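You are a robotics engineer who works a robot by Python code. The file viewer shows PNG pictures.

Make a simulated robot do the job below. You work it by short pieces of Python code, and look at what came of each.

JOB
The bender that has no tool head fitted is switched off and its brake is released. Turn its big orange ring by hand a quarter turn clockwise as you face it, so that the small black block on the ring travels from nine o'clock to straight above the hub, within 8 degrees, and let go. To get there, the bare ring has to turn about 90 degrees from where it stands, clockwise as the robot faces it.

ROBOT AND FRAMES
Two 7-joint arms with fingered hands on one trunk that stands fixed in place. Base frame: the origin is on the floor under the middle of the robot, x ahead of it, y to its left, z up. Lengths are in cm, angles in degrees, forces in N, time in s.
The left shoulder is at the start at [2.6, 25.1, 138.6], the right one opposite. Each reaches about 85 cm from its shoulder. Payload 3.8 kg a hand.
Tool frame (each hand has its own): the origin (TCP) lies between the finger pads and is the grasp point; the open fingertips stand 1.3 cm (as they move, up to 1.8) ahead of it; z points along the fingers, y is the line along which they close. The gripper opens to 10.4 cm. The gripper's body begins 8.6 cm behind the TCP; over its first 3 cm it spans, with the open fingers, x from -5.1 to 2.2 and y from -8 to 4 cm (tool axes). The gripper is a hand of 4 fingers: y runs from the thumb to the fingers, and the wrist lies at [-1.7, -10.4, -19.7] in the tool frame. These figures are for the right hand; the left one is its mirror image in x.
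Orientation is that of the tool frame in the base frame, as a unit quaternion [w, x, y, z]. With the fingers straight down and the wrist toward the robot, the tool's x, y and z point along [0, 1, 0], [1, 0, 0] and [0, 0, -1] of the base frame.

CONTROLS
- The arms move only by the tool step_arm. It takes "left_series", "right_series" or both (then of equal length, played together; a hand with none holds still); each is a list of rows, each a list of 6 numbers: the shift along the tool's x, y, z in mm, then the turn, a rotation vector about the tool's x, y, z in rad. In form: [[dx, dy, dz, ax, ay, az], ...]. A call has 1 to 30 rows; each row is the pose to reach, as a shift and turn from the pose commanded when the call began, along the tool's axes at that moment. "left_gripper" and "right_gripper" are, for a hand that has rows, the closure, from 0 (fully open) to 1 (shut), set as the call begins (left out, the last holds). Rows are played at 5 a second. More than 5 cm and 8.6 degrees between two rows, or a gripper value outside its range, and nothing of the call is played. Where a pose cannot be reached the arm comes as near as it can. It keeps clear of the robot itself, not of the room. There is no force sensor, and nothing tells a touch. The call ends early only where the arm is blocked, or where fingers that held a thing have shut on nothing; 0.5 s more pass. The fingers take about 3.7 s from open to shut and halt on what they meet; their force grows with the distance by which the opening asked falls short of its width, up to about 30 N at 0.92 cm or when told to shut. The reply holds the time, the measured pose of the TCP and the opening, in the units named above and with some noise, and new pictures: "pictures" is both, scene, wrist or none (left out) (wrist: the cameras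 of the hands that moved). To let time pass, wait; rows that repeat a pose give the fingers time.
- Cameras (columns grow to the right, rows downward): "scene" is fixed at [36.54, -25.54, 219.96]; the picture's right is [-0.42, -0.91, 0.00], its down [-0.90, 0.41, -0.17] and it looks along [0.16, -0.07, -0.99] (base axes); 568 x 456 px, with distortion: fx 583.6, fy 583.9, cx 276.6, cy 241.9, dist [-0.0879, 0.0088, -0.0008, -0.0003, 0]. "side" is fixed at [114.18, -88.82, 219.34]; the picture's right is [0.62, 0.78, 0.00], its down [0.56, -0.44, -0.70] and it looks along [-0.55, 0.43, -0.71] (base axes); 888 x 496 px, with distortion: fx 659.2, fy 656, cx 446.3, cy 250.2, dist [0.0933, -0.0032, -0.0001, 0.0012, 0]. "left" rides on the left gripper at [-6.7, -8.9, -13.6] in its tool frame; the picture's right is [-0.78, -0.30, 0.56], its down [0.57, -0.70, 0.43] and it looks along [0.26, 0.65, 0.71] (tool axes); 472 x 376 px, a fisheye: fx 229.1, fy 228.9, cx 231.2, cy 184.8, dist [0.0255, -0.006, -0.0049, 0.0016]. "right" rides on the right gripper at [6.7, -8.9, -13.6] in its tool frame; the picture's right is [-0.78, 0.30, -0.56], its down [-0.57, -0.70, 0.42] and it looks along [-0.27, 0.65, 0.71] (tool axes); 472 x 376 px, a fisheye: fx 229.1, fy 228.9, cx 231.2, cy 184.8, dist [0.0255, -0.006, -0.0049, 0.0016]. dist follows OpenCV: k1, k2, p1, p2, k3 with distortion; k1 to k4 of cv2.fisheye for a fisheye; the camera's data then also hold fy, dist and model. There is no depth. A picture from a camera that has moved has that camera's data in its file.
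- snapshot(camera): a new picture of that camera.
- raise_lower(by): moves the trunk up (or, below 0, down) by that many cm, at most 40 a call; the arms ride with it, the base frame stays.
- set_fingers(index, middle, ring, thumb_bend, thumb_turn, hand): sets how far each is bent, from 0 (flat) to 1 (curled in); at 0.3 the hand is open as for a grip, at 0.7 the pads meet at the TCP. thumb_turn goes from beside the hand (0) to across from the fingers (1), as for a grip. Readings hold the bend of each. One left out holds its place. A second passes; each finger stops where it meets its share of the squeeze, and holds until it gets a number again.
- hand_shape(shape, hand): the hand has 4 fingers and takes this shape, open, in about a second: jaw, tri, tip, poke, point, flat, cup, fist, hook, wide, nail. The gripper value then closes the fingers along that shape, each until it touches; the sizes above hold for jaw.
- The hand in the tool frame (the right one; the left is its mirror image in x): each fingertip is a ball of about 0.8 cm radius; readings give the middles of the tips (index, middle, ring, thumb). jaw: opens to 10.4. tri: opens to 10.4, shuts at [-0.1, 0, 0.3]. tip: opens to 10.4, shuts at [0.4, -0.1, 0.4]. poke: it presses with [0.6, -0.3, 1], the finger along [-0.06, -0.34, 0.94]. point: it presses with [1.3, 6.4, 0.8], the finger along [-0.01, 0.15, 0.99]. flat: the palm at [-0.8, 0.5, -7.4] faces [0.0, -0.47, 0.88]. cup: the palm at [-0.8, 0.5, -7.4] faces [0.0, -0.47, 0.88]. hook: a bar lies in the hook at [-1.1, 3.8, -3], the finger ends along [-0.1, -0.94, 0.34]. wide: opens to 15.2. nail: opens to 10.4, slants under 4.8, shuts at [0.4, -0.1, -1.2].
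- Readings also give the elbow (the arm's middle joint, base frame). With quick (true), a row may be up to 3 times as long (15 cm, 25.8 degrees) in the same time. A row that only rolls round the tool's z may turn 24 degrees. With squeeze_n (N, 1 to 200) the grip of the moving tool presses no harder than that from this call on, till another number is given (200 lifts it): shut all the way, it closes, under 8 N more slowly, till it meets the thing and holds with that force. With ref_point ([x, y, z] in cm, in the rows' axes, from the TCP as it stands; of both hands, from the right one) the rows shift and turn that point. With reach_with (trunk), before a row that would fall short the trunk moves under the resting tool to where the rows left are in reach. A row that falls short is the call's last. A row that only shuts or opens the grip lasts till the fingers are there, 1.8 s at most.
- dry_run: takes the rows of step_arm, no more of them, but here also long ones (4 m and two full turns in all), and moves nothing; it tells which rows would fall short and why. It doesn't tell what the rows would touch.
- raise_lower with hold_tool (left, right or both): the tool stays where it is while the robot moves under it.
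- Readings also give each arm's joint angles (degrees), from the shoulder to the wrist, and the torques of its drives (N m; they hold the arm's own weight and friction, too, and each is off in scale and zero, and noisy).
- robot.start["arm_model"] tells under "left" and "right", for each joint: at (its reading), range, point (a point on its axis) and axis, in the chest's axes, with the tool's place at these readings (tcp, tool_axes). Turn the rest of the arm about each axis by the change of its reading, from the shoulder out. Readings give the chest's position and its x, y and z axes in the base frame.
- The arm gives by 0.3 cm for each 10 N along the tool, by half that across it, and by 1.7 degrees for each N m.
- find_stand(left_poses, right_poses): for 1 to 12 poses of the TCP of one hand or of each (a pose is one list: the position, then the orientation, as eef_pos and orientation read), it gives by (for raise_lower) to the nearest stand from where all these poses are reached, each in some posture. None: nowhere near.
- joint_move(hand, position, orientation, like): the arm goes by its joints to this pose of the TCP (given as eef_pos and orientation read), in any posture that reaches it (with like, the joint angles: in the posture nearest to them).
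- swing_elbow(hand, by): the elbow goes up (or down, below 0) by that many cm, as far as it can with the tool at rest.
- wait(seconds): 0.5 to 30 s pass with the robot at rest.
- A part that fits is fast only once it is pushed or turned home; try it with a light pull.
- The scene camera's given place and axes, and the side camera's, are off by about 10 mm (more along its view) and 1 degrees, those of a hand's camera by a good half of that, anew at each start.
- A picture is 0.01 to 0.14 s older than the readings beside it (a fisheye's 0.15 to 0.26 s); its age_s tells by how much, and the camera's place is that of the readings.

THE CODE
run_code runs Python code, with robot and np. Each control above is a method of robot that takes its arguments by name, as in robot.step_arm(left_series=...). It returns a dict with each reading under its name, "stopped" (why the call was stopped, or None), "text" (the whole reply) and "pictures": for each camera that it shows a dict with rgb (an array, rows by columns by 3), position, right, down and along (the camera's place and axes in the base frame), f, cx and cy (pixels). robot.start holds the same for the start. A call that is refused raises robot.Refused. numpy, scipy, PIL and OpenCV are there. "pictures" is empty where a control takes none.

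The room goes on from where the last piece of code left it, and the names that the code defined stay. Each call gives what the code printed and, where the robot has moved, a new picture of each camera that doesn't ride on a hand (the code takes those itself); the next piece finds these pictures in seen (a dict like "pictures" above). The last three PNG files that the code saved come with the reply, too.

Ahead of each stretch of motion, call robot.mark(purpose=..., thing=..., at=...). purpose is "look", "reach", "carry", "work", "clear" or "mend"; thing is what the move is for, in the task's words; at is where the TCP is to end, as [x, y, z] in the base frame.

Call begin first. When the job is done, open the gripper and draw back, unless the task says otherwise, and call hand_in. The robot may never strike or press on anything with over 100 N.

Request:
begin()

```text
The code runs in /workdir/runs/start0.
clock: 0.0
left_eef_pos: [43.04, -4.89, 140.53]
left_orientation: [-0.002, 0.707, 0.707, 0.0]
left_finger_gap: 10.36
left_shape: jaw
left_bend: [0.3, 0.3, 0.3, 0.3, 0.98]
left_fingertips: [[-1.22, 5.95, 0.24], [1.11, 6.03, 0.44], [3.44, 5.94, -0.08], [-0.09, -6.01, 0.1]]
left_joint angles: [128.2, 8.1, -91.3, 95.3, 90.2, -88.7, 87.2]
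left_joint torques: [13.4, 4.64, 5.49, -3.87, -0.85, 0.14, 0.04]
left_elbow: [28.47, 26.66, 158.09]
right_eef_pos: [31.96, -48.88, 141.72]
right_orientation: [0.0, 0.706, 0.708, 0.0]
right_finger_gap: 10.35
right_shape: jaw
right_bend: [0.3, 0.3, 0.3, 0.3, 0.98]
right_fingertips: [[1.23, 5.91, 0.34], [-1.1, 5.92, 0.38], [-3.49, 5.88, -0.05], [0.02, -5.93, 0.18]]
right_joint angles: [70.7, 101.0, -26.9, 113.7, 101.0, -92.1, 18.3]
right_joint torques: [3.14, 4.78, 5.92, -1.68, -0.13, 0.78, -0.02]
right_elbow: [-1.21, -57.15, 143.01]
trunk travel left (down, up): [-53.6, 22.0]
chest position: [0.82, -0.23, 138.57]
chest axes: [[0.9999, 0.0002, -0.0168], [-0.0002, 1.0, 0.0017], [0.0168, -0.0017, 0.9999]]
at 0 s; pictures: scene, side
```

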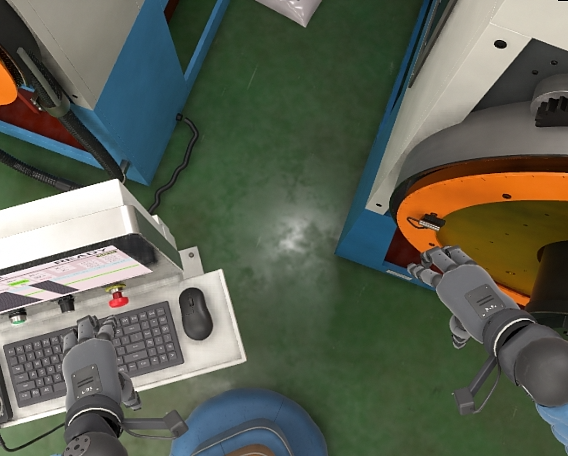

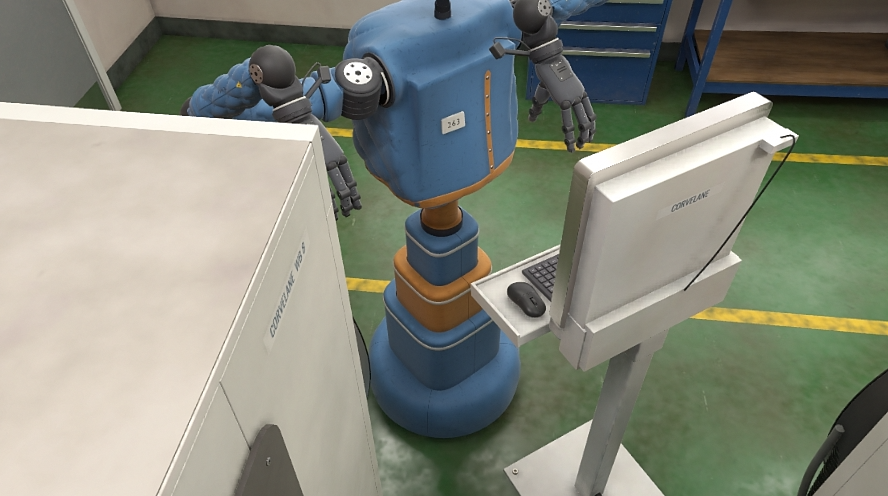

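```python
from PIL import Image
import cv2
print(robot.start.keys())
print(robot.start['arm_model'])
pics={}
for c in ['scene','side','right','left']:
    r=robot.snapshot(camera=c)
    p=r['pictures'][c]; pics[c]=p
    print(c,{k:v for k,v in p.items() if k!='rgb'})
def save(p,name,s=2,crop=None):
    im=Image.fromarray(p['rgb'] if isinstance(p,dict) else p)
    if crop: im=im.crop(crop)
    im.resize((int(im.width*s),int(im.height*s)),Image.BICUBIC).save(name)
save(pics['scene'],'a.png',2);save(pics['right'],'b.png',2);save(pics['left'],'c.png',2)
```

```text
dict_keys(['stopped', 'text', 'clock', 'left_eef_pos', 'left_orientation', 'left_finger_gap', 'left_shape', 'left_bend', 'left_fingertips', 'left_joint angles', 'left_joint torques', 'left_elbow', 'right_eef_pos', 'right_orientation', 'right_finger_gap', 'right_shape', 'right_bend', 'right_fingertips', 'right_joint angles', 'right_joint torques', 'right_elbow', 'trunk travel left (down, up)', 'chest position', 'chest axes', 'pictures', 'arm_model'])
{'left': {'at': [128.21, 8.1, -91.32, 95.31, 90.19, -88.68, 87.24], 'range': [[-66.0, 170.0], [-23.0, 147.0], [-147.0, 147.0], [2.0, 144.0], [-164.0, 164.0], [-115.0, 115.0], [-172.0, 172.0]], 'point': [[1.73, 18.4, 0.05], [1.73, 25.3, 0.04], [9.24, 26.67, 5.97], [27.14, 26.95, 20.03], [29.96, 17.58, 21.99], [31.02, -2.62, 22.27], [34.4, -2.63, 17.94]], 'axis': [[0.0, -1.0, 0.0017], [-0.6201, 0.0013, 0.7845], [-0.7767, -0.1419, -0.6137], [0.6174, 0.0214, -0.7863], [-0.0523, 0.9985, -0.0139], [-0.7869, -0.0498, -0.6151], [-0.6159, 0.0017, 0.7878]], 'slides': [False, False, False, False, False, False, False], 'tcp': [41.81, -4.35, 2.81], 'tool_axes': [[-0.0003, 1.0, -0.0024], [0.9998, 0.0003, 0.0178], [0.0178, -0.0024, -0.9998]]}, 'right': {'at': [70.74, 101.01, -26.9,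 113.69, 101.0, -92.13, 18.27], 'range': [[-66.0, 170.0], [-23.0, 147.0], [-147.0, 147.0], [2.0, 144.0], [-164.0, 164.0], [-115.0, 115.0], [-172.0, 172.0]], 'point': [[1.73, -17.93, 0.11], [1.73, -24.83, 0.12], [-0.02, -34.33, 0.74], [-1.98, -56.73, 4.26], [5.27, -56.48, 11.09], [19.94, -50.08, 23.48], [23.32, -50.09, 19.15]], 'axis': [[0.0, -1.0, 0.0017], [-0.3281, -0.0016, -0.9447], [-0.1804, -0.9815, 0.0643], [-0.6785, 0.1715, 0.7143], [0.7246, 0.3162, 0.6123], [0.2481, -0.9486, 0.1963], [0.6156, -0.002, -0.788]], 'slides': [False, False, False, False, False, False, False], 'tcp': [30.72, -48.45, 4.01], 'tool_axes': [[-0.0011, 1.0, -0.0035], [0.9998, 0.0012, 0.0174], [0.0174, -0.0034, -0.9998]]}}
scene {'position': array([ 36.54, -25.54, 219.96]), 'right': array([-0.4159, -0.9094,  0.    ]), 'down': array([-0.8958,  0.4097, -0.1721]), 'along': array([ 0.1565, -0.0716, -0.9851]), 'f': 583.6, 'cx': 276.6, 'cy': 241.9, 'fy': 583.9, 'dist': array([-0.0879,  0.0088, -0.0008, -0.0003,  0.    ]), 'model': 'radial', 'age_s': 0.034}
side {'position': array([114.18, -88.82, 219.34]), 'right': array([0.6196, 0.7849, 0.    ]), 'down': array([ 0.559 , -0.4413, -0.702 ]), 'along': array([-0.551 ,  0.435 , -0.7122]), 'f': 659.2, 'cx': 446.3, 'cy': 250.2, 'fy': 656.0, 'dist': array([ 0.0933, -0.0032, -0.0001,  0.0012,  0.    ]), 'model': 'radial', 'age_s': 0.037}
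right {'position': array([ 23.1 , -42.33, 155.37]), 'right': array([ 0.2989, -0.7747,  0.5572]), 'down': array([-0.7011, -0.5744, -0.4226]), 'along': array([ 0.6474, -0.2643, -0.7149]), 'f': 229.1, 'cx': 231.2, 'cy': 184.8, 'fy': 228.9, 'dist': array([ 0.0255, -0.006 , -0.0049,  0.0016]), 'model': 'fisheye', 'age_s': 0.226}
left {'position': array([ 34.08, -11.47, 154.08]), 'right': array([-0.2968, -0.7749, -0.5579]), 'down': array([-0.7014,  0.5734, -0.4233]), 'along': array([ 0.6481,  0.2657, -0.7137]), 'f': 229.1, 'cx': 231.2, 'cy': 184.8, 'fy': 228.9, 'dist': array([ 0.0255, -0.006 , -0.0049,  0.0016]), 'model': 'fisheye', 'age_s': 0.251}
at 0 s; pictures: a.png, b.png, c.png
```

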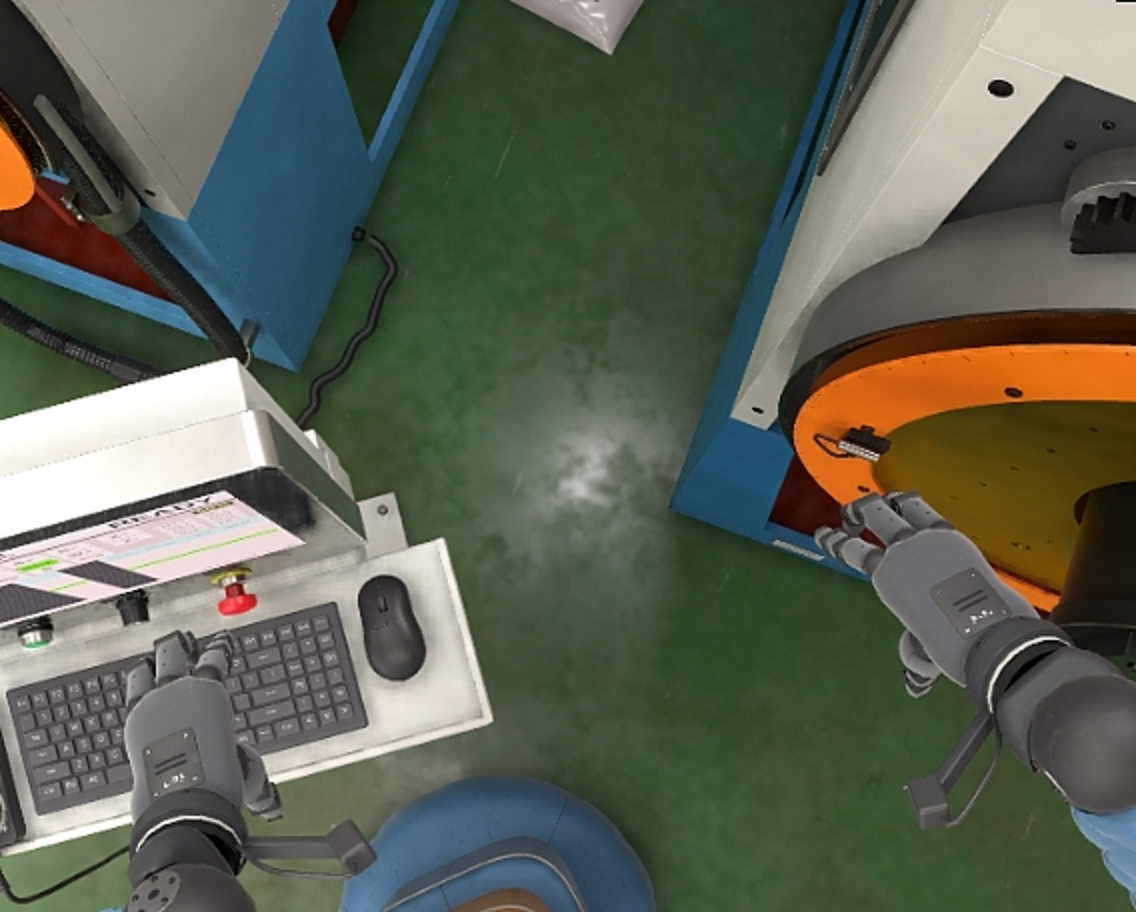

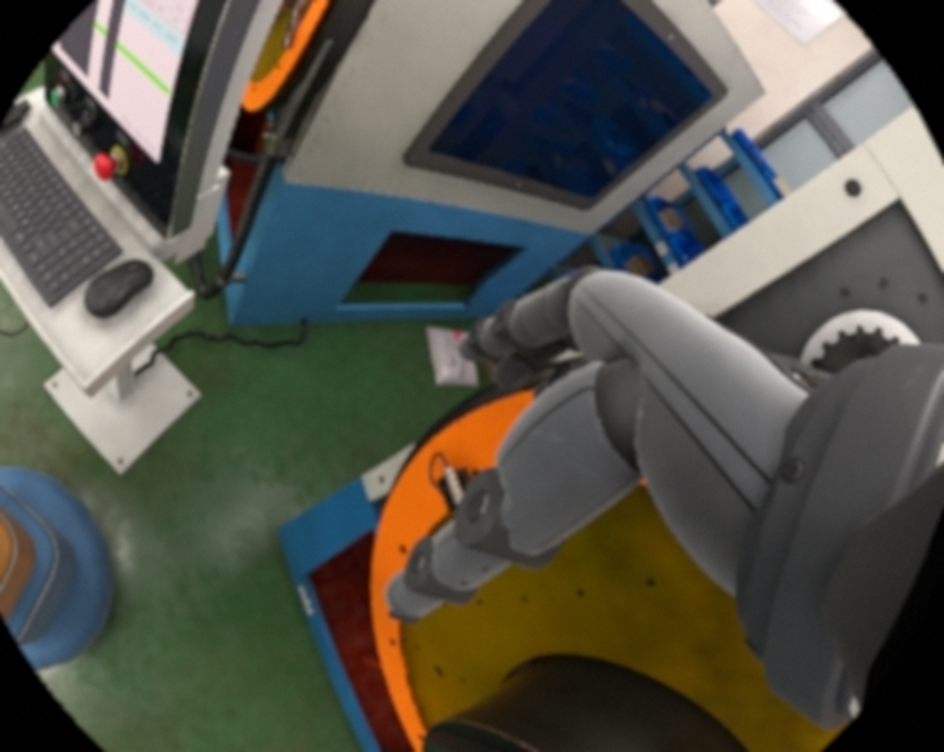

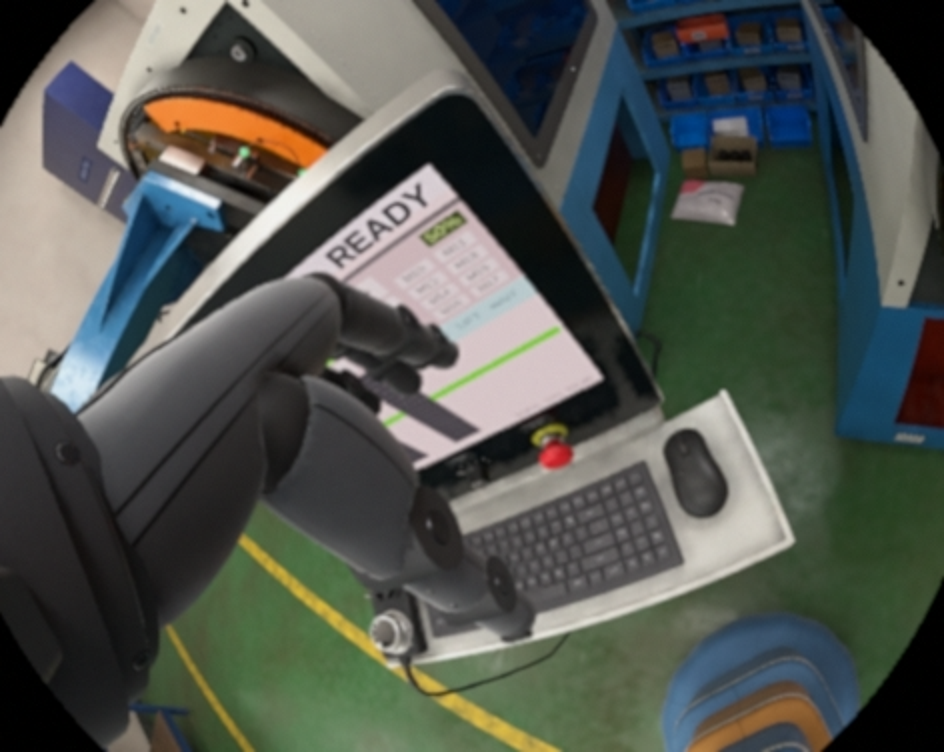

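```python
save(pics['scene'],'a.png',5,(328,80,568,330));save(pics['right'],'b.png',4,(130,100,472,376));save(pics['side'],'c.png',1.5)
```

```text
at 0 s; pictures: a.png, b.png, c.png
```

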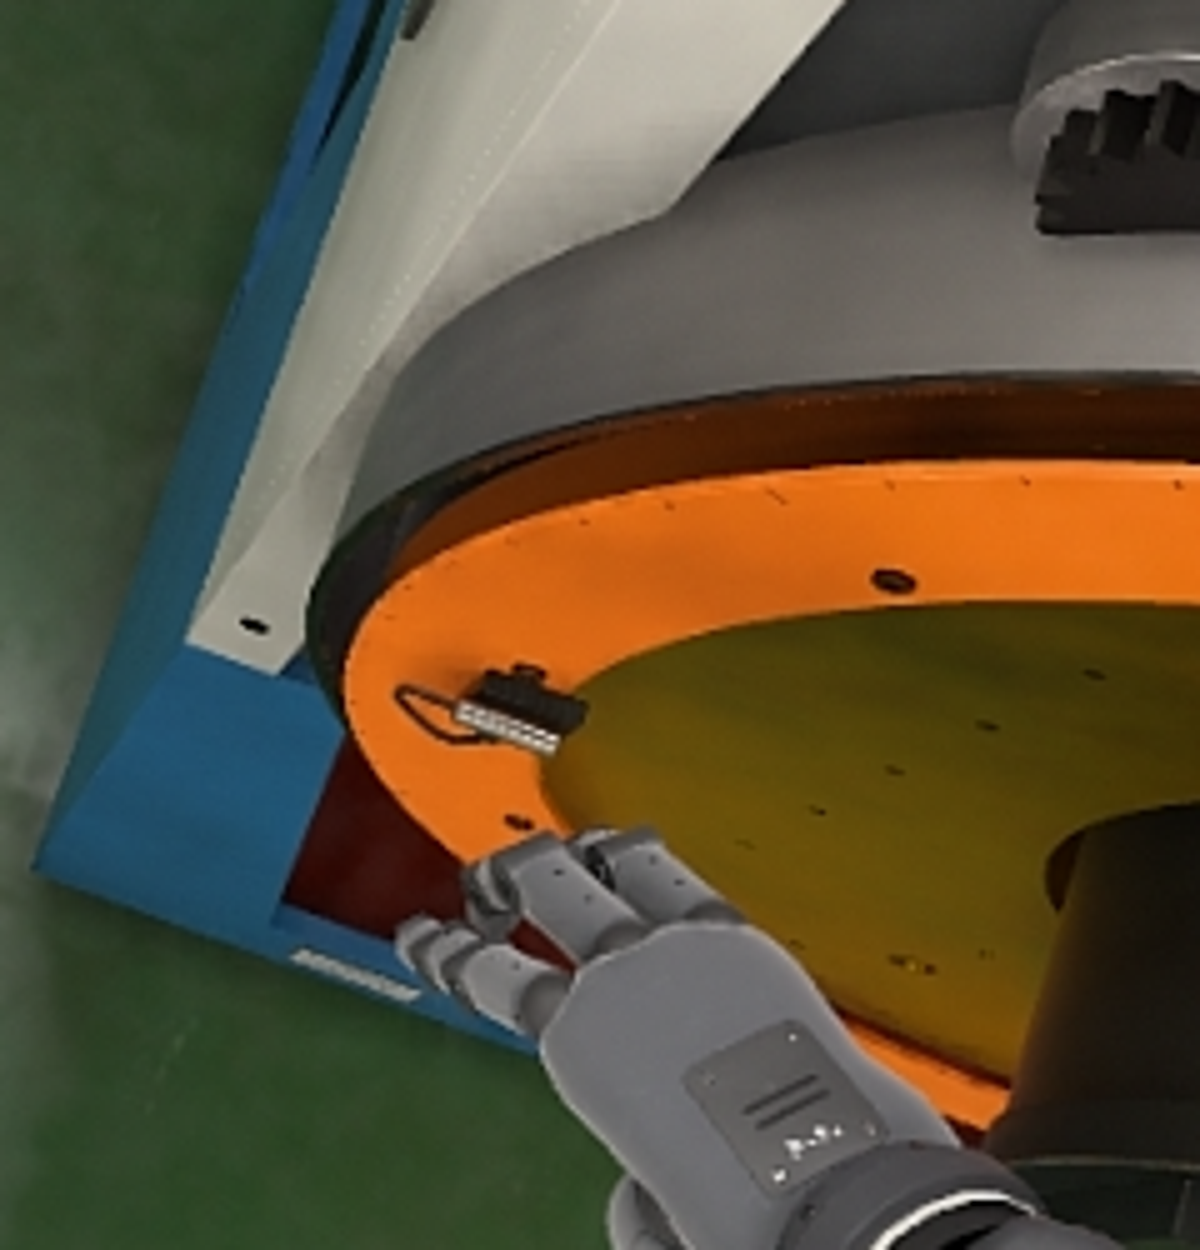

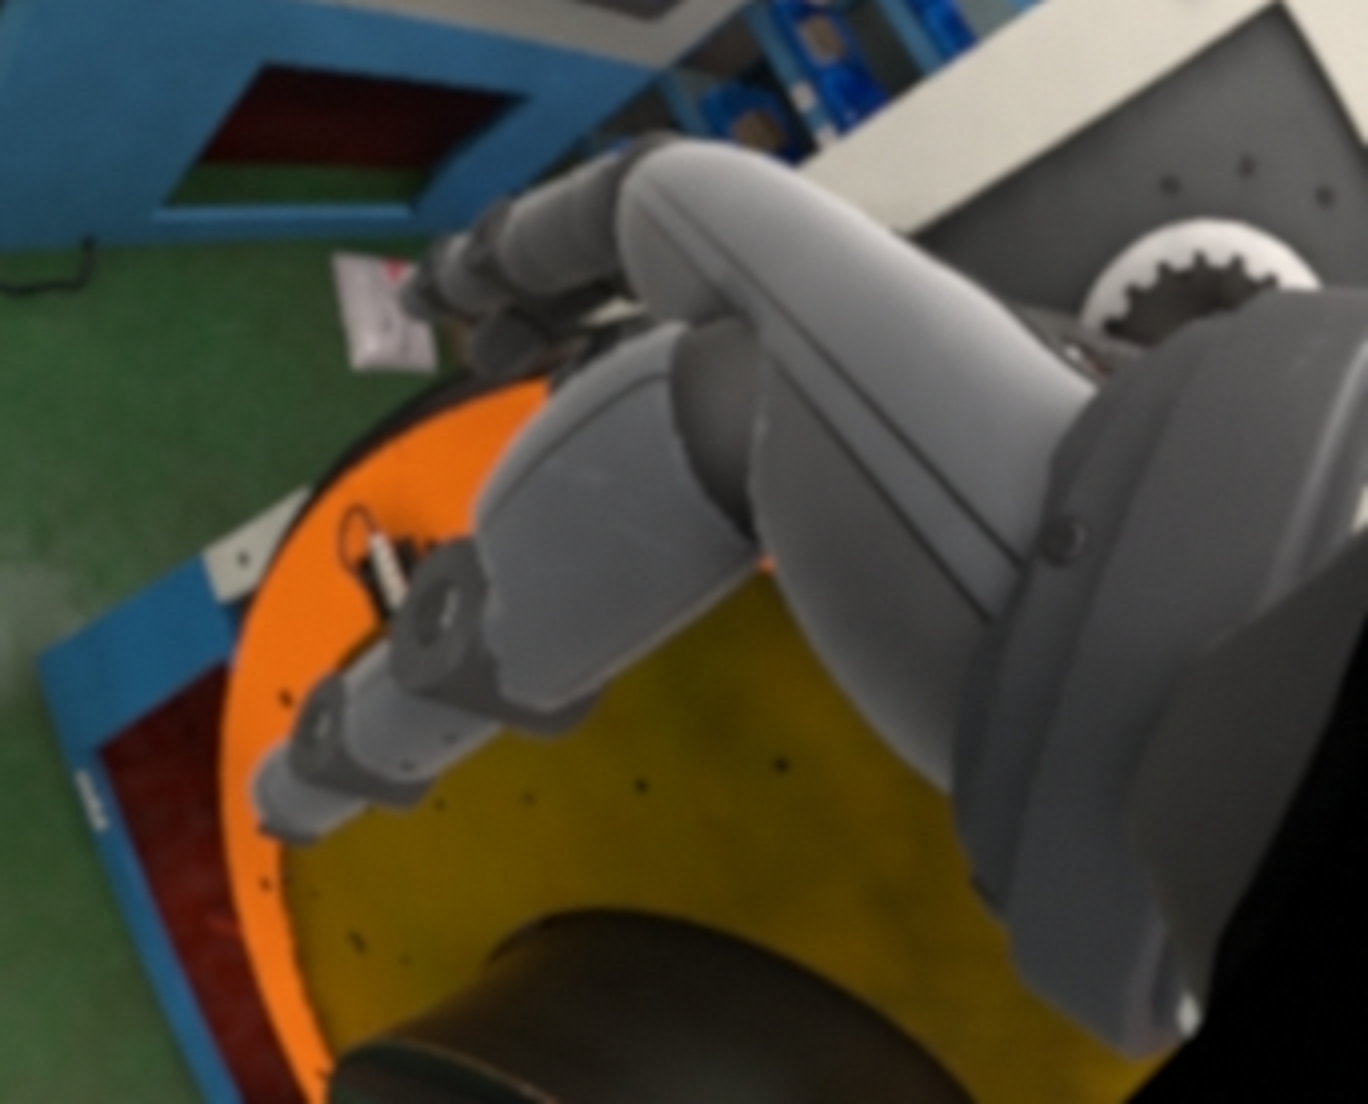

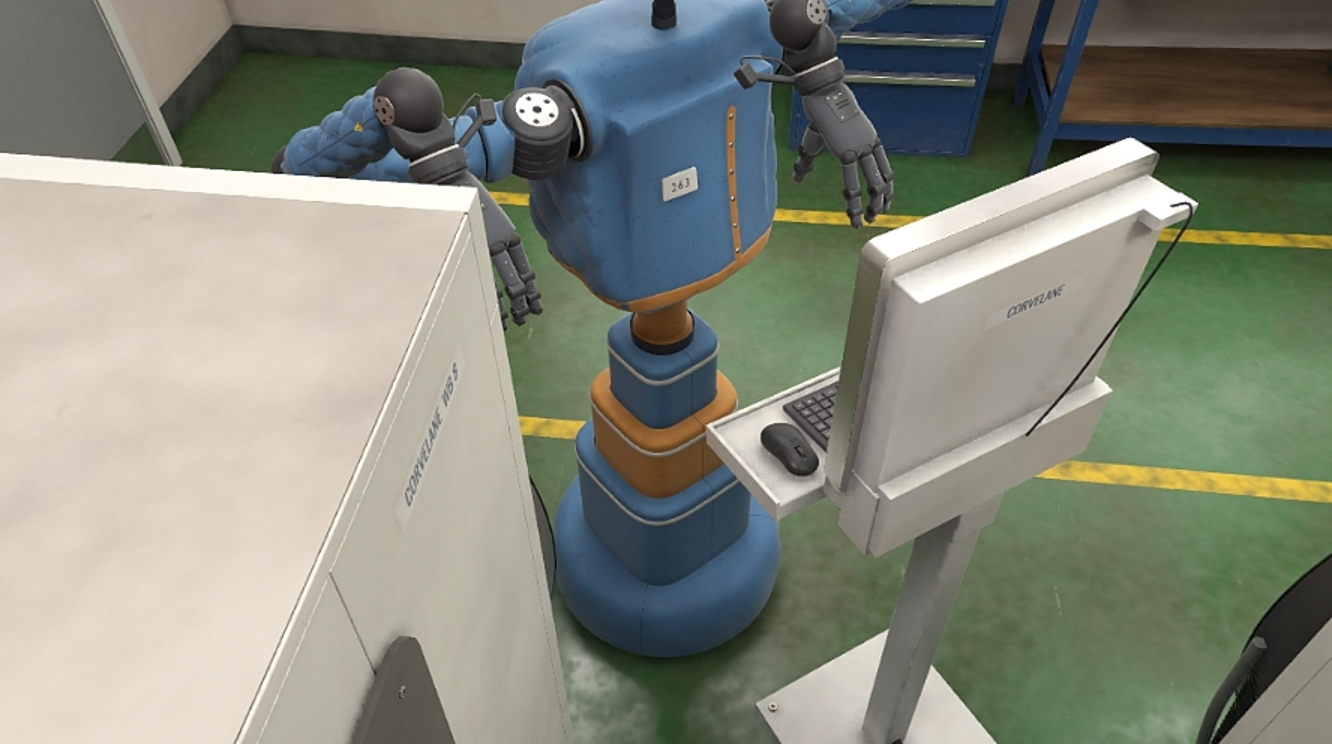

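```python
from scipy.optimize import least_squares
from scipy.spatial.transform import Rotation as Rot
np.set_printoptions(precision=3,suppress=True,linewidth=160)
def KD(p):
    return np.array([[p['f'],0,p['cx']],[0,p.get('fy',p['f']),p['cy']],[0,0,1.]]),np.array(p['dist'],float)
def RM(p): return np.array([p['right'],p['down'],p['along']]).T
def rays(p,uv):
    uv=np.array(uv,float).reshape(-1,1,2);K,D=KD(p)
    if p['model']=='fisheye': n=cv2.fisheye.undistortPoints(uv,K,D)
    else: n=cv2.undistortPoints(uv,K,D)
    n=n.reshape(-1,2);d=np.c_[n,np.ones(len(n))]@RM(p).T
    return d/np.linalg.norm(d,axis=1)[:,None]
def proj(p,X):
    X=np.array(X,float).reshape(-1,3);c=(X-p['position'])@RM(p);K,D=KD(p)
    if p['model']=='fisheye':
        r=np.hypot(c[:,0],c[:,1])+1e-9;th=np.arctan2(r,c[:,2])
        td=th*(1+D[0]*th**2+D[1]*th**4+D[2]*th**6+D[3]*th**8)
        return np.c_[K[0,0]*td*c[:,0]/r+K[0,2],K[1,1]*td*c[:,1]/r+K[1,2]]
    return cv2.projectPoints(c.reshape(-1,1,3),np.zeros(3),np.zeros(3),K,D)[0].reshape(-1,2)
def tri(obs):
    A=np.zeros((3,3));b=np.zeros(3)
    for p,uv in obs:
        d=rays(p,uv)[0];M=np.eye(3)-np.outer(d,d);A+=M;b+=M@p['position']
    X=np.linalg.solve(A,b)
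    return X,[float(np.linalg.norm(proj(p,X)[0]-uv).round(1)) for p,uv in obs]
S=pics['scene'];Rr=pics['right'];L=pics['left'];SD=pics['side']
sa=lambda x,y:np.array([328+(x+.5)/5-.5,80+(y+.5)/5-.5])
rb=lambda x,y:np.array([130+(x+.5)/4-.5,100+(y+.5)/4-.5])
h=lambda x,y:np.array([(x+.5)/2-.5,(y+.5)/2-.5])
print('base corner',tri([(S,sa(35,868)),(Rr,rb(40,657)),(L,h(838,434))]))
print('low hole',tri([(S,sa(254,626)),(Rr,rb(244,559)),(L,h(901,283))]))
print('upper hole',tri([(S,h(1000,88)),(Rr,h(853,187))]))
print('panel corner',tri([(S,h(1064,76)),(Rr,h(900,200))]))
print('ring bolt',tri([(S,sa(519,823)),(Rr,rb(286,698))]))
print('white end',tri([(S,sa(458,710)),(Rr,rb(377,537))]))
print('loop',tri([(S,sa(400,690)),(Rr,rb(355,508))]))
print('disc h1',tri([(S,sa(1094,674)),(Rr,rb(781,765))]))
print('disc h2',tri([(S,sa(988,725)),(Rr,rb(641,786))]))
print('disc h3',tri([(S,sa(894,770)),(Rr,rb(529,798))]))
print('disc h4',tri([(S,sa(817,811)),(Rr,rb(439,804))]))
print('plate h',tri([(S,h(1070,145)),(Rr,rb(1171,185))]))
print('plate h',tri([(S,h(1108,125)),(Rr,rb(1247,166))]))
```

```text
base corner (array([ 57.713, -60.995,   0.992]), [3.7, 1.5, 0.9])
low hole (array([ 56.426, -62.535,  82.341]), [2.9, 2.1, 0.2])
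upper hole (array([ 56.228, -62.703, 159.913]), [1.7, 1.3])
panel corner (array([ 54.513, -64.748, 162.634]), [2.2, 1.6])
ring bolt (array([ 41.465, -64.305,  99.8  ]), [3.1, 2.4])
white end (array([ 45.377, -58.447, 117.561]), [3.1, 2.7])
loop (array([ 47.113, -57.391, 115.859]), [3.1, 2.7])
disc h1 (array([ 36.597, -71.686, 133.684]), [2.0, 1.8])
disc h2 (array([ 36.585, -71.602, 126.061]), [2.3, 1.9])
disc h3 (array([ 36.562, -71.443, 118.434]), [2.7, 2.2])
disc h4 (array([ 36.484, -71.351, 110.75 ]), [2.3, 1.9])
plate h (array([ 52.745, -67.877, 155.011]), [1.6, 1.2])
plate h (array([ 52.165, -68.57 , 158.16 ]), [1.3, 1.0])
at 0 s; pictures: none, as the robot has not moved
```

```python
def avg(cam,n=6):
    ps=[robot.snapshot(camera=cam)['pictures'][cam] for i in range(n)]
    p=dict(ps[0]);p['rgb']=np.mean([q['rgb'].astype(float) for q in ps],0).round().astype(np.uint8)
    for k in['position','right','down','along']: p[k]=np.mean([q[k] for q in ps],0)
    return p
S0=avg('scene');R0=avg('right');L0=avg('left',3);SD0=avg('side',3)
def omask(p):
    a=p['rgb'].astype(float)
    return ((a[...,0]>170)&(a[...,0]-a[...,2]>110)&(a[...,0]-a[...,1]>60)).astype(np.uint8)
for p,n in((S0,'a.png'),(R0,'b.png')):
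    m=omask(p);cs,_=cv2.findContours(m,cv2.RETR_LIST,cv2.CHAIN_APPROX_NONE)
    im=p['rgb'].copy();cv2.drawContours(im,cs,-1,(0,255,255),1);save(im,n,2)
save(S0,'c.png',12,(385,180,465,260))
```

```text
at 0 s; pictures: a.png, b.png, c.png
```

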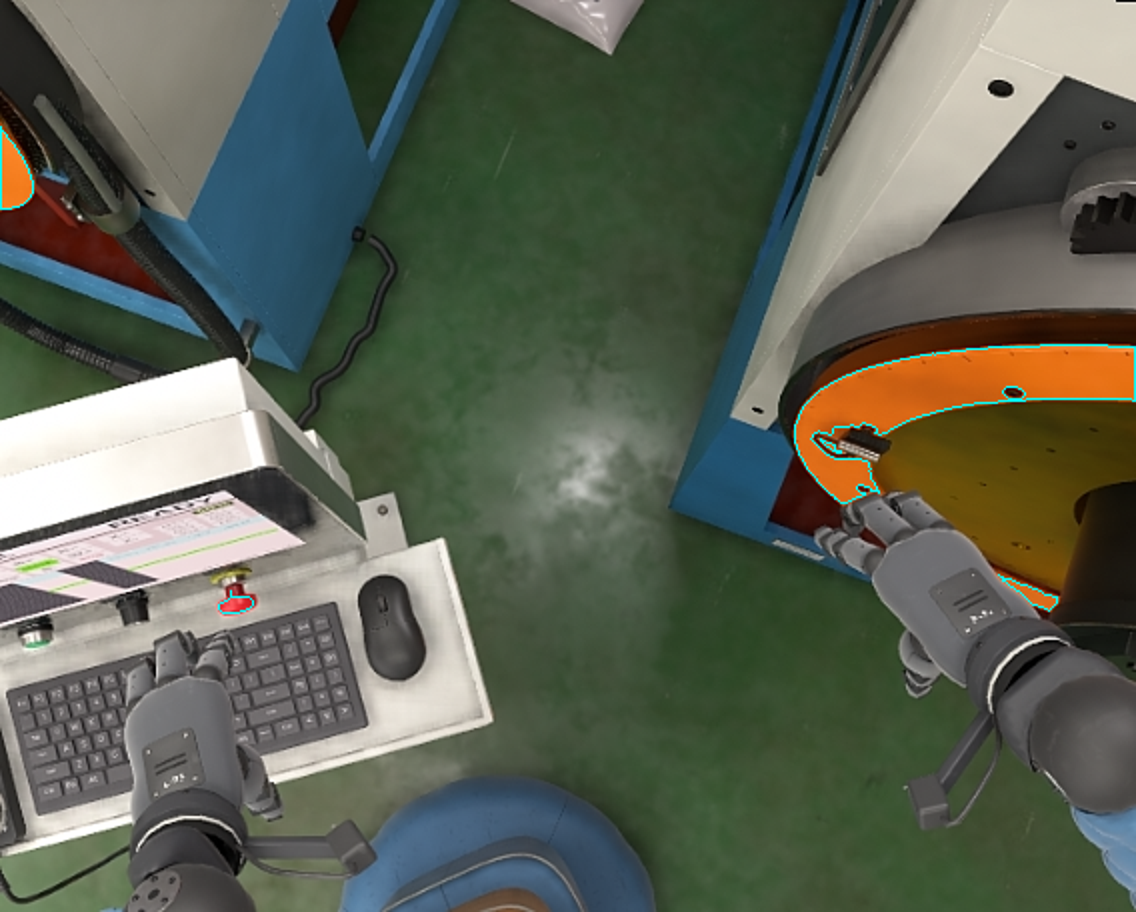

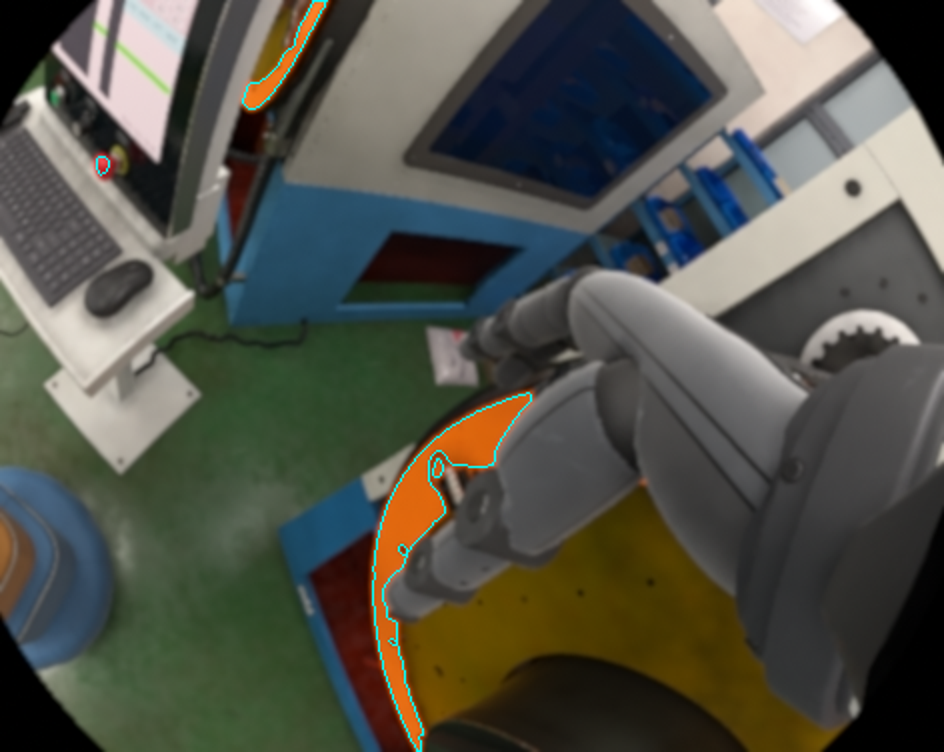

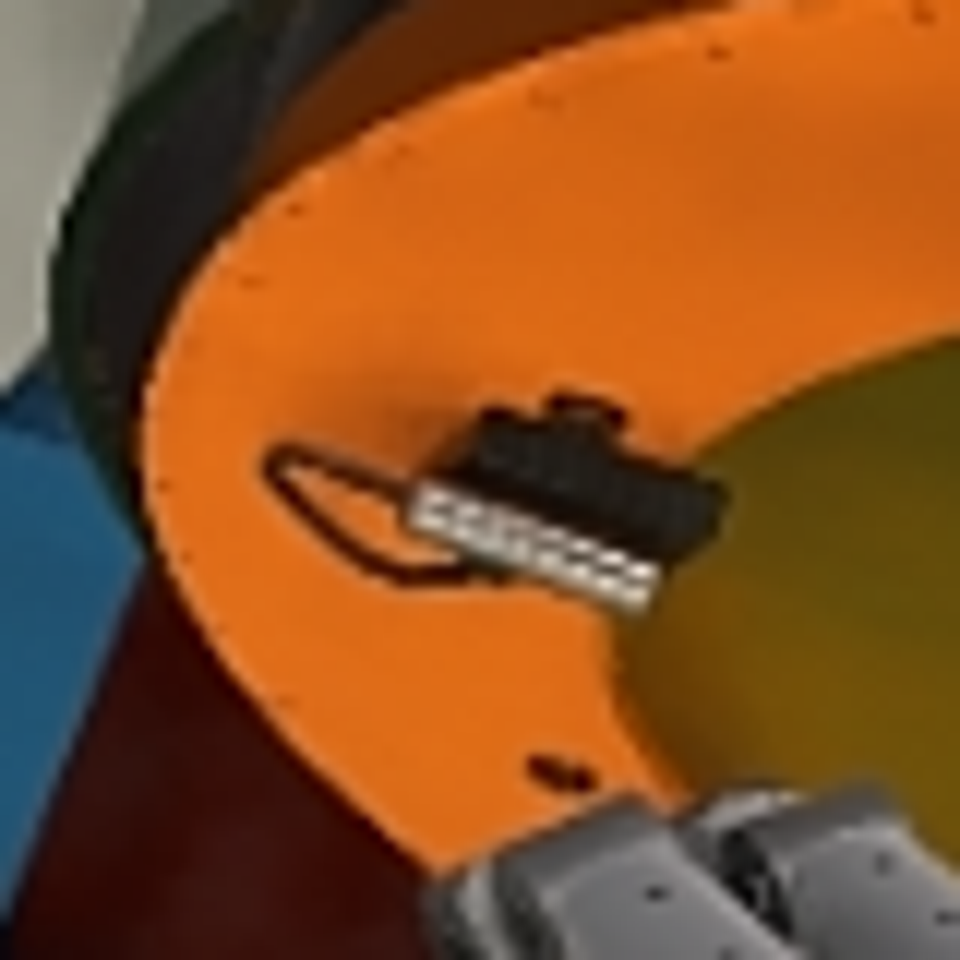

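```python
from scipy.ndimage import map_coordinates
def subedge(p,pt,nrm,w=3):
    a=p['rgb'].astype(float)[...,0]
    t=np.arange(-w,w+.01,.1);v=map_coordinates(a,[pt[1]+t*nrm[1],pt[0]+t*nrm[0]],order=1)
    mid=(v[:5].mean()+v[-5:].mean())/2
    i=np.where((v[:-1]-mid)*(v[1:]-mid)<=0)[0]
    if len(i)==0 or abs(v[0]-v[-1])<50: return None
    return np.array(pt)+t[i[len(i)//2]]*np.array(nrm)+.05*np.array(nrm)
def refine(p,poly,step=4):
    out=[]
    for a,b in zip(poly[:-1],poly[1:]):
        d=b-a;l=np.linalg.norm(d);n=np.array([d[1],-d[0]])/l
        for s in np.arange(0,l,step):
            e=subedge(p,a+d*s/l,n)
            if e is not None: out.append(e)
    return np.array(out)
So=refine(S0,[sa(*q) for q in [(1185,463),(1000,460),(800,467),(650,487),(520,520),(420,567),(370,612),(347,660),(345,715),(365,760),(410,818),(450,855)]])
So=np.r_[So,refine(S0,[sa(*q) for q in [(955,1122),(985,1134)]],2)]
Si=refine(S0,[sa(*q) for q in [(1185,605),(1000,601),(850,609),(720,630),(630,655),(590,678)]])
Si=np.r_[Si,refine(S0,[sa(*q) for q in [(541,775),(548,805),(565,828)]],3),refine(S0,[sa(*q) for q in [(860,1025),(930,1062),(1000,1093)]])]
Ro=refine(R0,[rb(*q) for q in [(530,381),(450,412),(380,450),(310,510),(255,595),(228,680),(220,780),(228,870),(255,980),(300,1085)]])
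print(len(So),len(Si),len(Ro))
cams={'S':S0,'R':R0,'L':L0,'D':SD0}
d15=lambda x,y:np.array([(x+.5)/1.5-.5,(y+.5)/1.5-.5])
pts={'base':[('S',sa(35,868)),('R',rb(40,657)),('L',h(838,434))],
'lowhole':[('S',sa(254,626)),('R',rb(244,559)),('L',h(901,283))],
'uphole':[('S',h(1000,88)),('R',h(853,187))],
'pc':[('S',h(1064,76)),('R',h(900,200))],
'bolt':[('S',sa(519,823)),('R',rb(286,698))],
'h1':[('S',sa(1094,674)),('R',rb(781,765))],
'h2':[('S',sa(988,725)),('R',rb(641,786))],
'h3':[('S',sa(894,770)),('R',rb(529,798))],
'h4':[('S',sa(817,811)),('R',rb(439,804))],
'p1':[('S',h(1070,145)),('R',rb(1171,185))],
'p2':[('S',h(1108,125)),('R',rb(1247,166))],
'estop':[('S',h(237,603)),('R',h(104,166)),('L',h(556,454))],
'tray1':[('S',h(492,720)),('R',h(86,387)),('L',h(793,540)),('D',d15(707,427))],
'tray2':[('S',h(443,538)),('R',h(193,296)),('L',h(724,390)),('D',d15(778,506))],
'base2':[('S',h(298,371)),('R',h(231,324))],
'bag':[('S',h(611,54)),('R',h(478,385)),('L',h(734,225))],
'fbolt':[('S',h(383,510)),('R',h(191,394)),('D',d15(872,742))][:2],
}
for k,v in pts.items(): print(k,tri([(cams[c],u) for c,u in v]))
def Rq(q): return Rot.from_quat([q[1],q[2],q[3],q[0]]).as_matrix()
st=robot.start
def tips(r,hd): return np.array(r[hd+'_eef_pos'])+np.array(r[hd+'_fingertips'])@Rq(r[hd+'_orientation']).T
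def draw(p,Xs,name,s=4,crop=None,col=(0,255,255)):
    im=Image.fromarray(p['rgb']);x0=y0=0
    if crop: im=im.crop(crop);x0,y0=crop[:2]
    a=np.array(im.resize((int(im.width*s),int(im.height*s)),Image.BICUBIC))
    for u in proj(p,Xs):
        if np.all(np.abs(u)<3000): cv2.circle(a,(int(round((u[0]-x0+.5)*s-.5)),int(round((u[1]-y0+.5)*s-.5))),2,col,-1)
    Image.fromarray(a).save(name)
T=np.r_[tips(st,'left'),tips(st,'right')]
draw(S0,T,'a.png',8,(390,230,500,360));draw(S0,T,'b.png',8,(50,300,160,420));draw(R0,T,'c.png',4,(150,120,330,330))
```

```text
66 45 59
base (array([ 57.713, -60.995,   0.992]), [3.7, 1.5, 0.9])
lowhole (array([ 56.426, -62.535,  82.341]), [2.9, 2.1, 0.2])
uphole (array([ 56.228, -62.703, 159.913]), [1.7, 1.3])
pc (array([ 54.513, -64.748, 162.634]), [2.2, 1.6])
bolt (array([ 41.465, -64.305,  99.8  ]), [3.1, 2.4])
h1 (array([ 36.597, -71.686, 133.684]), [2.0, 1.8])
h2 (array([ 36.585, -71.602, 126.061]), [2.3, 1.9])
h3 (array([ 36.562, -71.443, 118.434]), [2.7, 2.2])
h4 (array([ 36.484, -71.351, 110.75 ]), [2.3, 1.9])
p1 (array([ 52.745, -67.877, 155.011]), [1.6, 1.2])
p2 (array([ 52.165, -68.57 , 158.16 ]), [1.3, 1.0])
estop (array([ 56.796,  -1.072, 108.157]), [1.9, 1.0, 1.6])
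tray1 (array([ 35.69 , -18.834,  99.836]), [2.9, 5.3, 3.5, 3.7])
tray2 (array([ 54.641, -21.669, 101.043]), [2.2, 4.7, 2.2, 3.6])
base2 (array([114.077,  -5.246,  -3.611]), [0.5, 0.3])
bag (array([137.424, -87.83 ,  21.563]), [11.1, 14.7, 10.2])
fbolt (array([82.396, -9.677, -7.817]), [1.3, 0.7])
at 0 s; pictures: a.png, b.png, c.png
```

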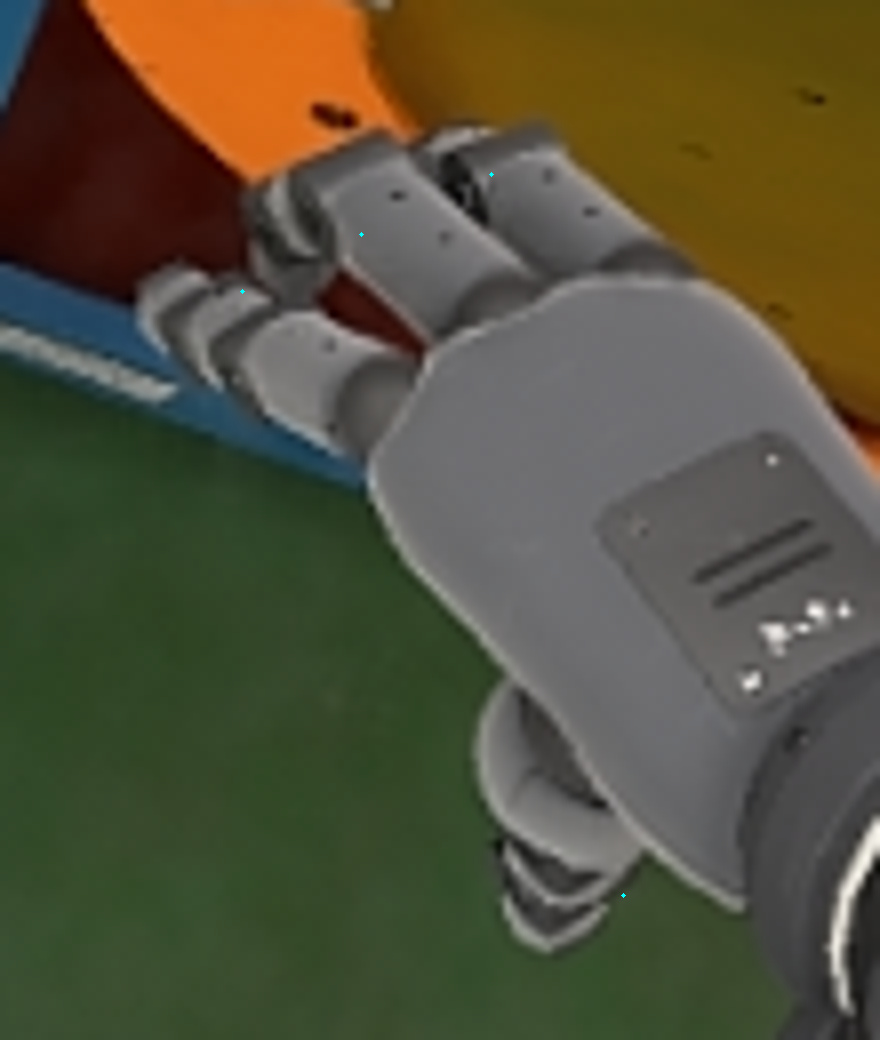

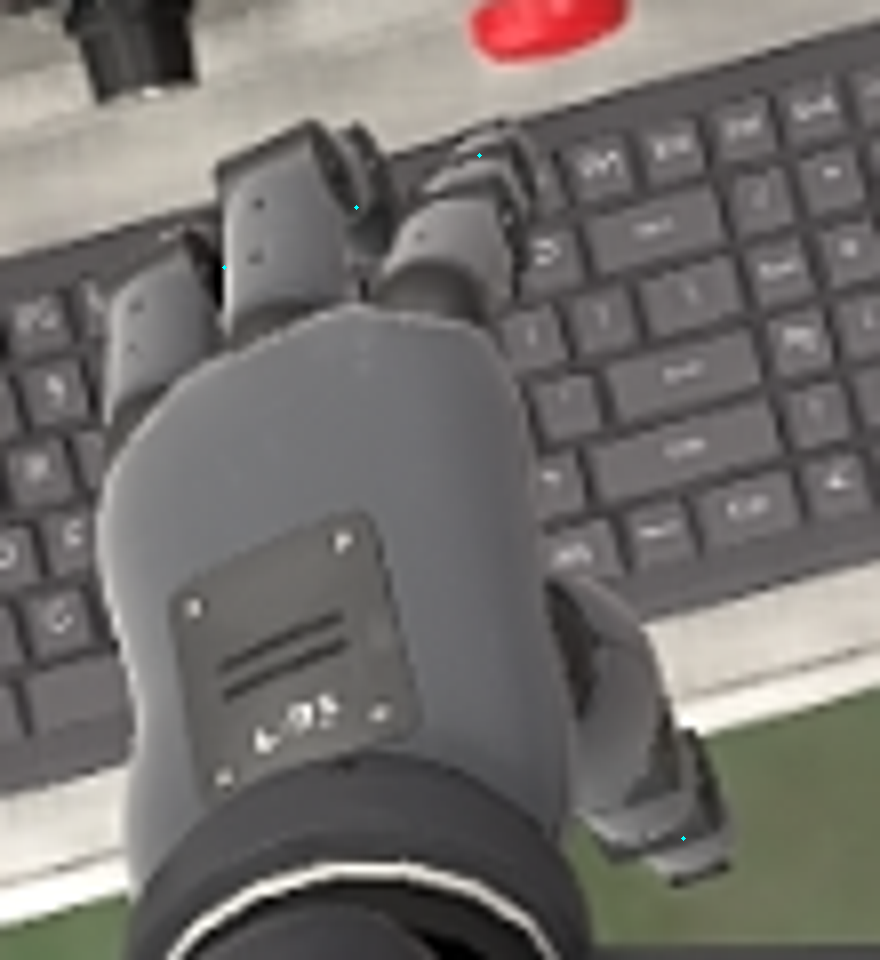

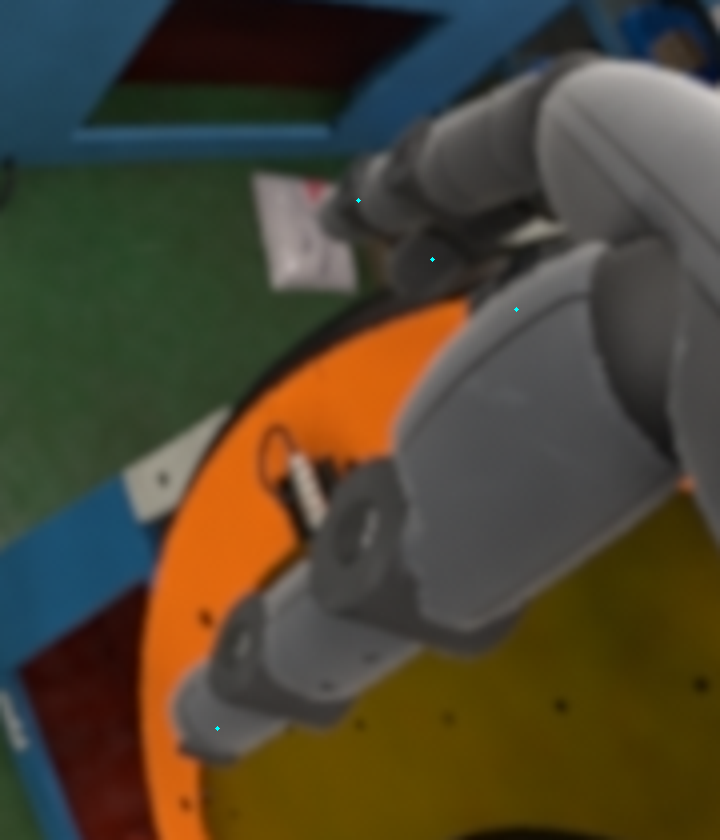

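```python
pts.pop('bag',None)
def adj(p,x):
    q=dict(p);M=Rot.from_rotvec(np.radians(x[3:6])).as_matrix()
    q['position']=p['position']+x[:3]
    for k in['right','down','along']: q[k]=M@p[k]
    return q
c8=lambda x,y,o:np.array([o[0]+(x+.5)/8-.5,o[1]+(y+.5)/8-.5])
known=[('S',T[4],c8(185,310,(390,230)),1.5),('S',T[7],c8(553,903,(390,230)),1.5),('S',T[5],c8(297,262,(390,230)),1.5),('S',T[0],c8(495,165,(50,300)),1.5),('S',T[3],c8(690,845,(50,300)),1.5)]
names=list(pts);X0=[tri([(cams[c],u) for c,u in pts[k]])[0] for k in names]
def frame(psi):
    n=np.array([np.cos(psi),np.sin(psi),0]) # into the machine
    u=np.array([np.sin(psi),-np.cos(psi),0]) # right as facing
    return n,u,np.array([0,0,1.])
def onplane(p,uv,C,n,off=0):
    d=rays(p,uv);t=((C+off*n-p['position'])@n)/(d@n);return p['position']+d*t[:,None]
def circres(p,uv,C,n,R):
    X=onplane(p,uv,C,n)-C;r=np.linalg.norm(X,axis=1);e=X/r[:,None]
    a=proj(p,C+R*e);tg=proj(p,C+R*e+.1*np.cross(n,e))-a;tg/=np.linalg.norm(tg,axis=1)[:,None]
    d=uv-a;return d[:,0]*tg[:,1]-d[:,1]*tg[:,0]
def res(x):
    cc={k:adj(cams[k],x[6*i:6*i+6]) for i,k in enumerate('SRLD')}
    out=[x[:6]/np.array([.8,.8,1.3,.7,.7,.7]),x[6:18]/.45,x[18:24]/.9]
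    C=x[24:27];n,u,w=frame(x[27]);P=dict(zip(names,x[30:].reshape(-1,3)))
    for k in names:
        for c,uv in pts[k]: out.append((proj(cc[c],P[k])[0]-uv)/(1.2 if k in('estop','tray1','tray2') else .5))
    for c,X,uv,s in known: out.append((proj(cc[c],X)[0]-uv)/s)
    out.append([P['base'][2]/.5,P['base2'][2]/.5,(P['fbolt'][2]-1.5)/1])
    out.append((P['lowhole']-P['uphole'])[:2]/.2)
    out.append((P['h1']-P['h4'])[:2]/.2)
    out+= [circres(cc['S'],So,C,n,x[28])/.7,circres(cc['S'],Si,C,n,x[29])/.7,circres(cc['R'],Ro,C,n,x[28])/.7]
    return np.concatenate(out)
x0=np.r_[np.zeros(24),[27,-80,118],np.radians(-41),35,27,np.ravel(X0)]
sol=least_squares(res,x0,loss='soft_l1');x=sol.x
sd=np.sqrt(np.diag(np.linalg.inv(sol.jac.T@sol.jac)))
print(x[:24].reshape(4,6));print(x[24:30],np.degrees(x[27]),sd[24:30],sol.cost)
C=x[24:27];n,u,w=frame(x[27]);Rout,Rin=x[28:30]
cc={k:adj(cams[k],x[6*i:6*i+6]) for i,k in enumerate('SRLD')};xcam=x[:24].reshape(4,6)
def loc(X):
    d=np.array(X)-C;return np.array([d@u,d@w,-(d@n),np.hypot(d@u,d@w),np.degrees(np.arctan2(d@u,d@w))]).T
for k,X in zip(names,x[30:].reshape(-1,3)): print(k,X,loc(X))
def ring(a,r,o=0): 
    a=np.radians(np.atleast_1d(a))[:,None];return np.squeeze(C+r*(np.sin(a)*u+np.cos(a)*w)-o*n)
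A=np.arange(0,360,3)
draw(cc['S'],np.r_[ring(A,Rout),ring(A,Rin),T],'a.png',4,(328,80,568,380));draw(cc['R'],np.r_[ring(A,Rout),ring(A,Rin)],'b.png',2);draw(cc['D'],np.r_[ring(A,Rout),T],'c.png',1.5)
```

```text
[[ 0.021  0.54   2.209 -0.661  0.025 -0.04 ]
 [-0.472  0.04   0.341 -0.099 -0.342 -0.264]
 [-0.155 -0.573 -0.092 -0.113 -0.355  0.019]
 [ 0.155 -0.17  -0.239 -0.76  -0.62  -0.363]]
[ 16.127 -92.346 118.345  -0.786  48.628  40.021] -45.048555026654256 [0.565 0.598 0.558 0.004 0.739 0.721] 38.773196005985994
base [ 58.403 -62.392   0.015] [ -51.082 -118.33    -8.669  128.885 -156.651]
lowhole [ 56.877 -63.795  81.732] [ -49.011  -36.613   -8.584   61.177 -126.762]
uphole [ 56.877 -63.812 160.748] [-48.999  42.403  -8.597  64.799 -49.128]
pc [ 55.133 -65.92  163.539] [-46.275  45.194  -8.856  64.683 -45.677]
bolt [ 41.754 -65.886  98.332] [ -36.83   -20.013    0.621   41.917 -118.519]
h1 [ 36.779 -73.902 132.809] [-27.647  14.464  -1.538  31.202 -62.383]
h2 [ 36.807 -73.957 124.63 ] [-27.627   6.285  -1.597  28.333 -77.184]
h3 [ 36.813 -73.889 116.472] [-27.68   -1.873  -1.553  27.743 -93.87 ]
h4 [ 36.74  -73.891 108.28 ] [ -27.626  -10.065   -1.503   29.402 -110.018]
p1 [ 53.343 -69.286 155.637] [-42.63   37.292  -9.974  56.639 -48.821]
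p2 [ 52.727 -69.98  158.92 ] [-41.704  40.575 -10.03   58.186 -45.786]
estop [ 56.71   -1.646 108.893] [-92.801  -9.452  35.516  93.281 -95.816]
tray1 [ 36.154 -19.141  97.142] [ -65.893  -21.204   37.659   69.221 -107.838]
tray2 [ 55.723 -22.217  98.989] [ -77.569  -19.356   21.656   79.948 -104.011]
base2 [113.301  -7.207   0.063] [-128.922 -118.282   -8.401  174.961 -132.535]
fbolt [ 80.607 -11.857   0.991] [-102.499 -117.354   11.407  155.814 -138.865]
at 0 s; pictures: a.png, b.png, c.png
```

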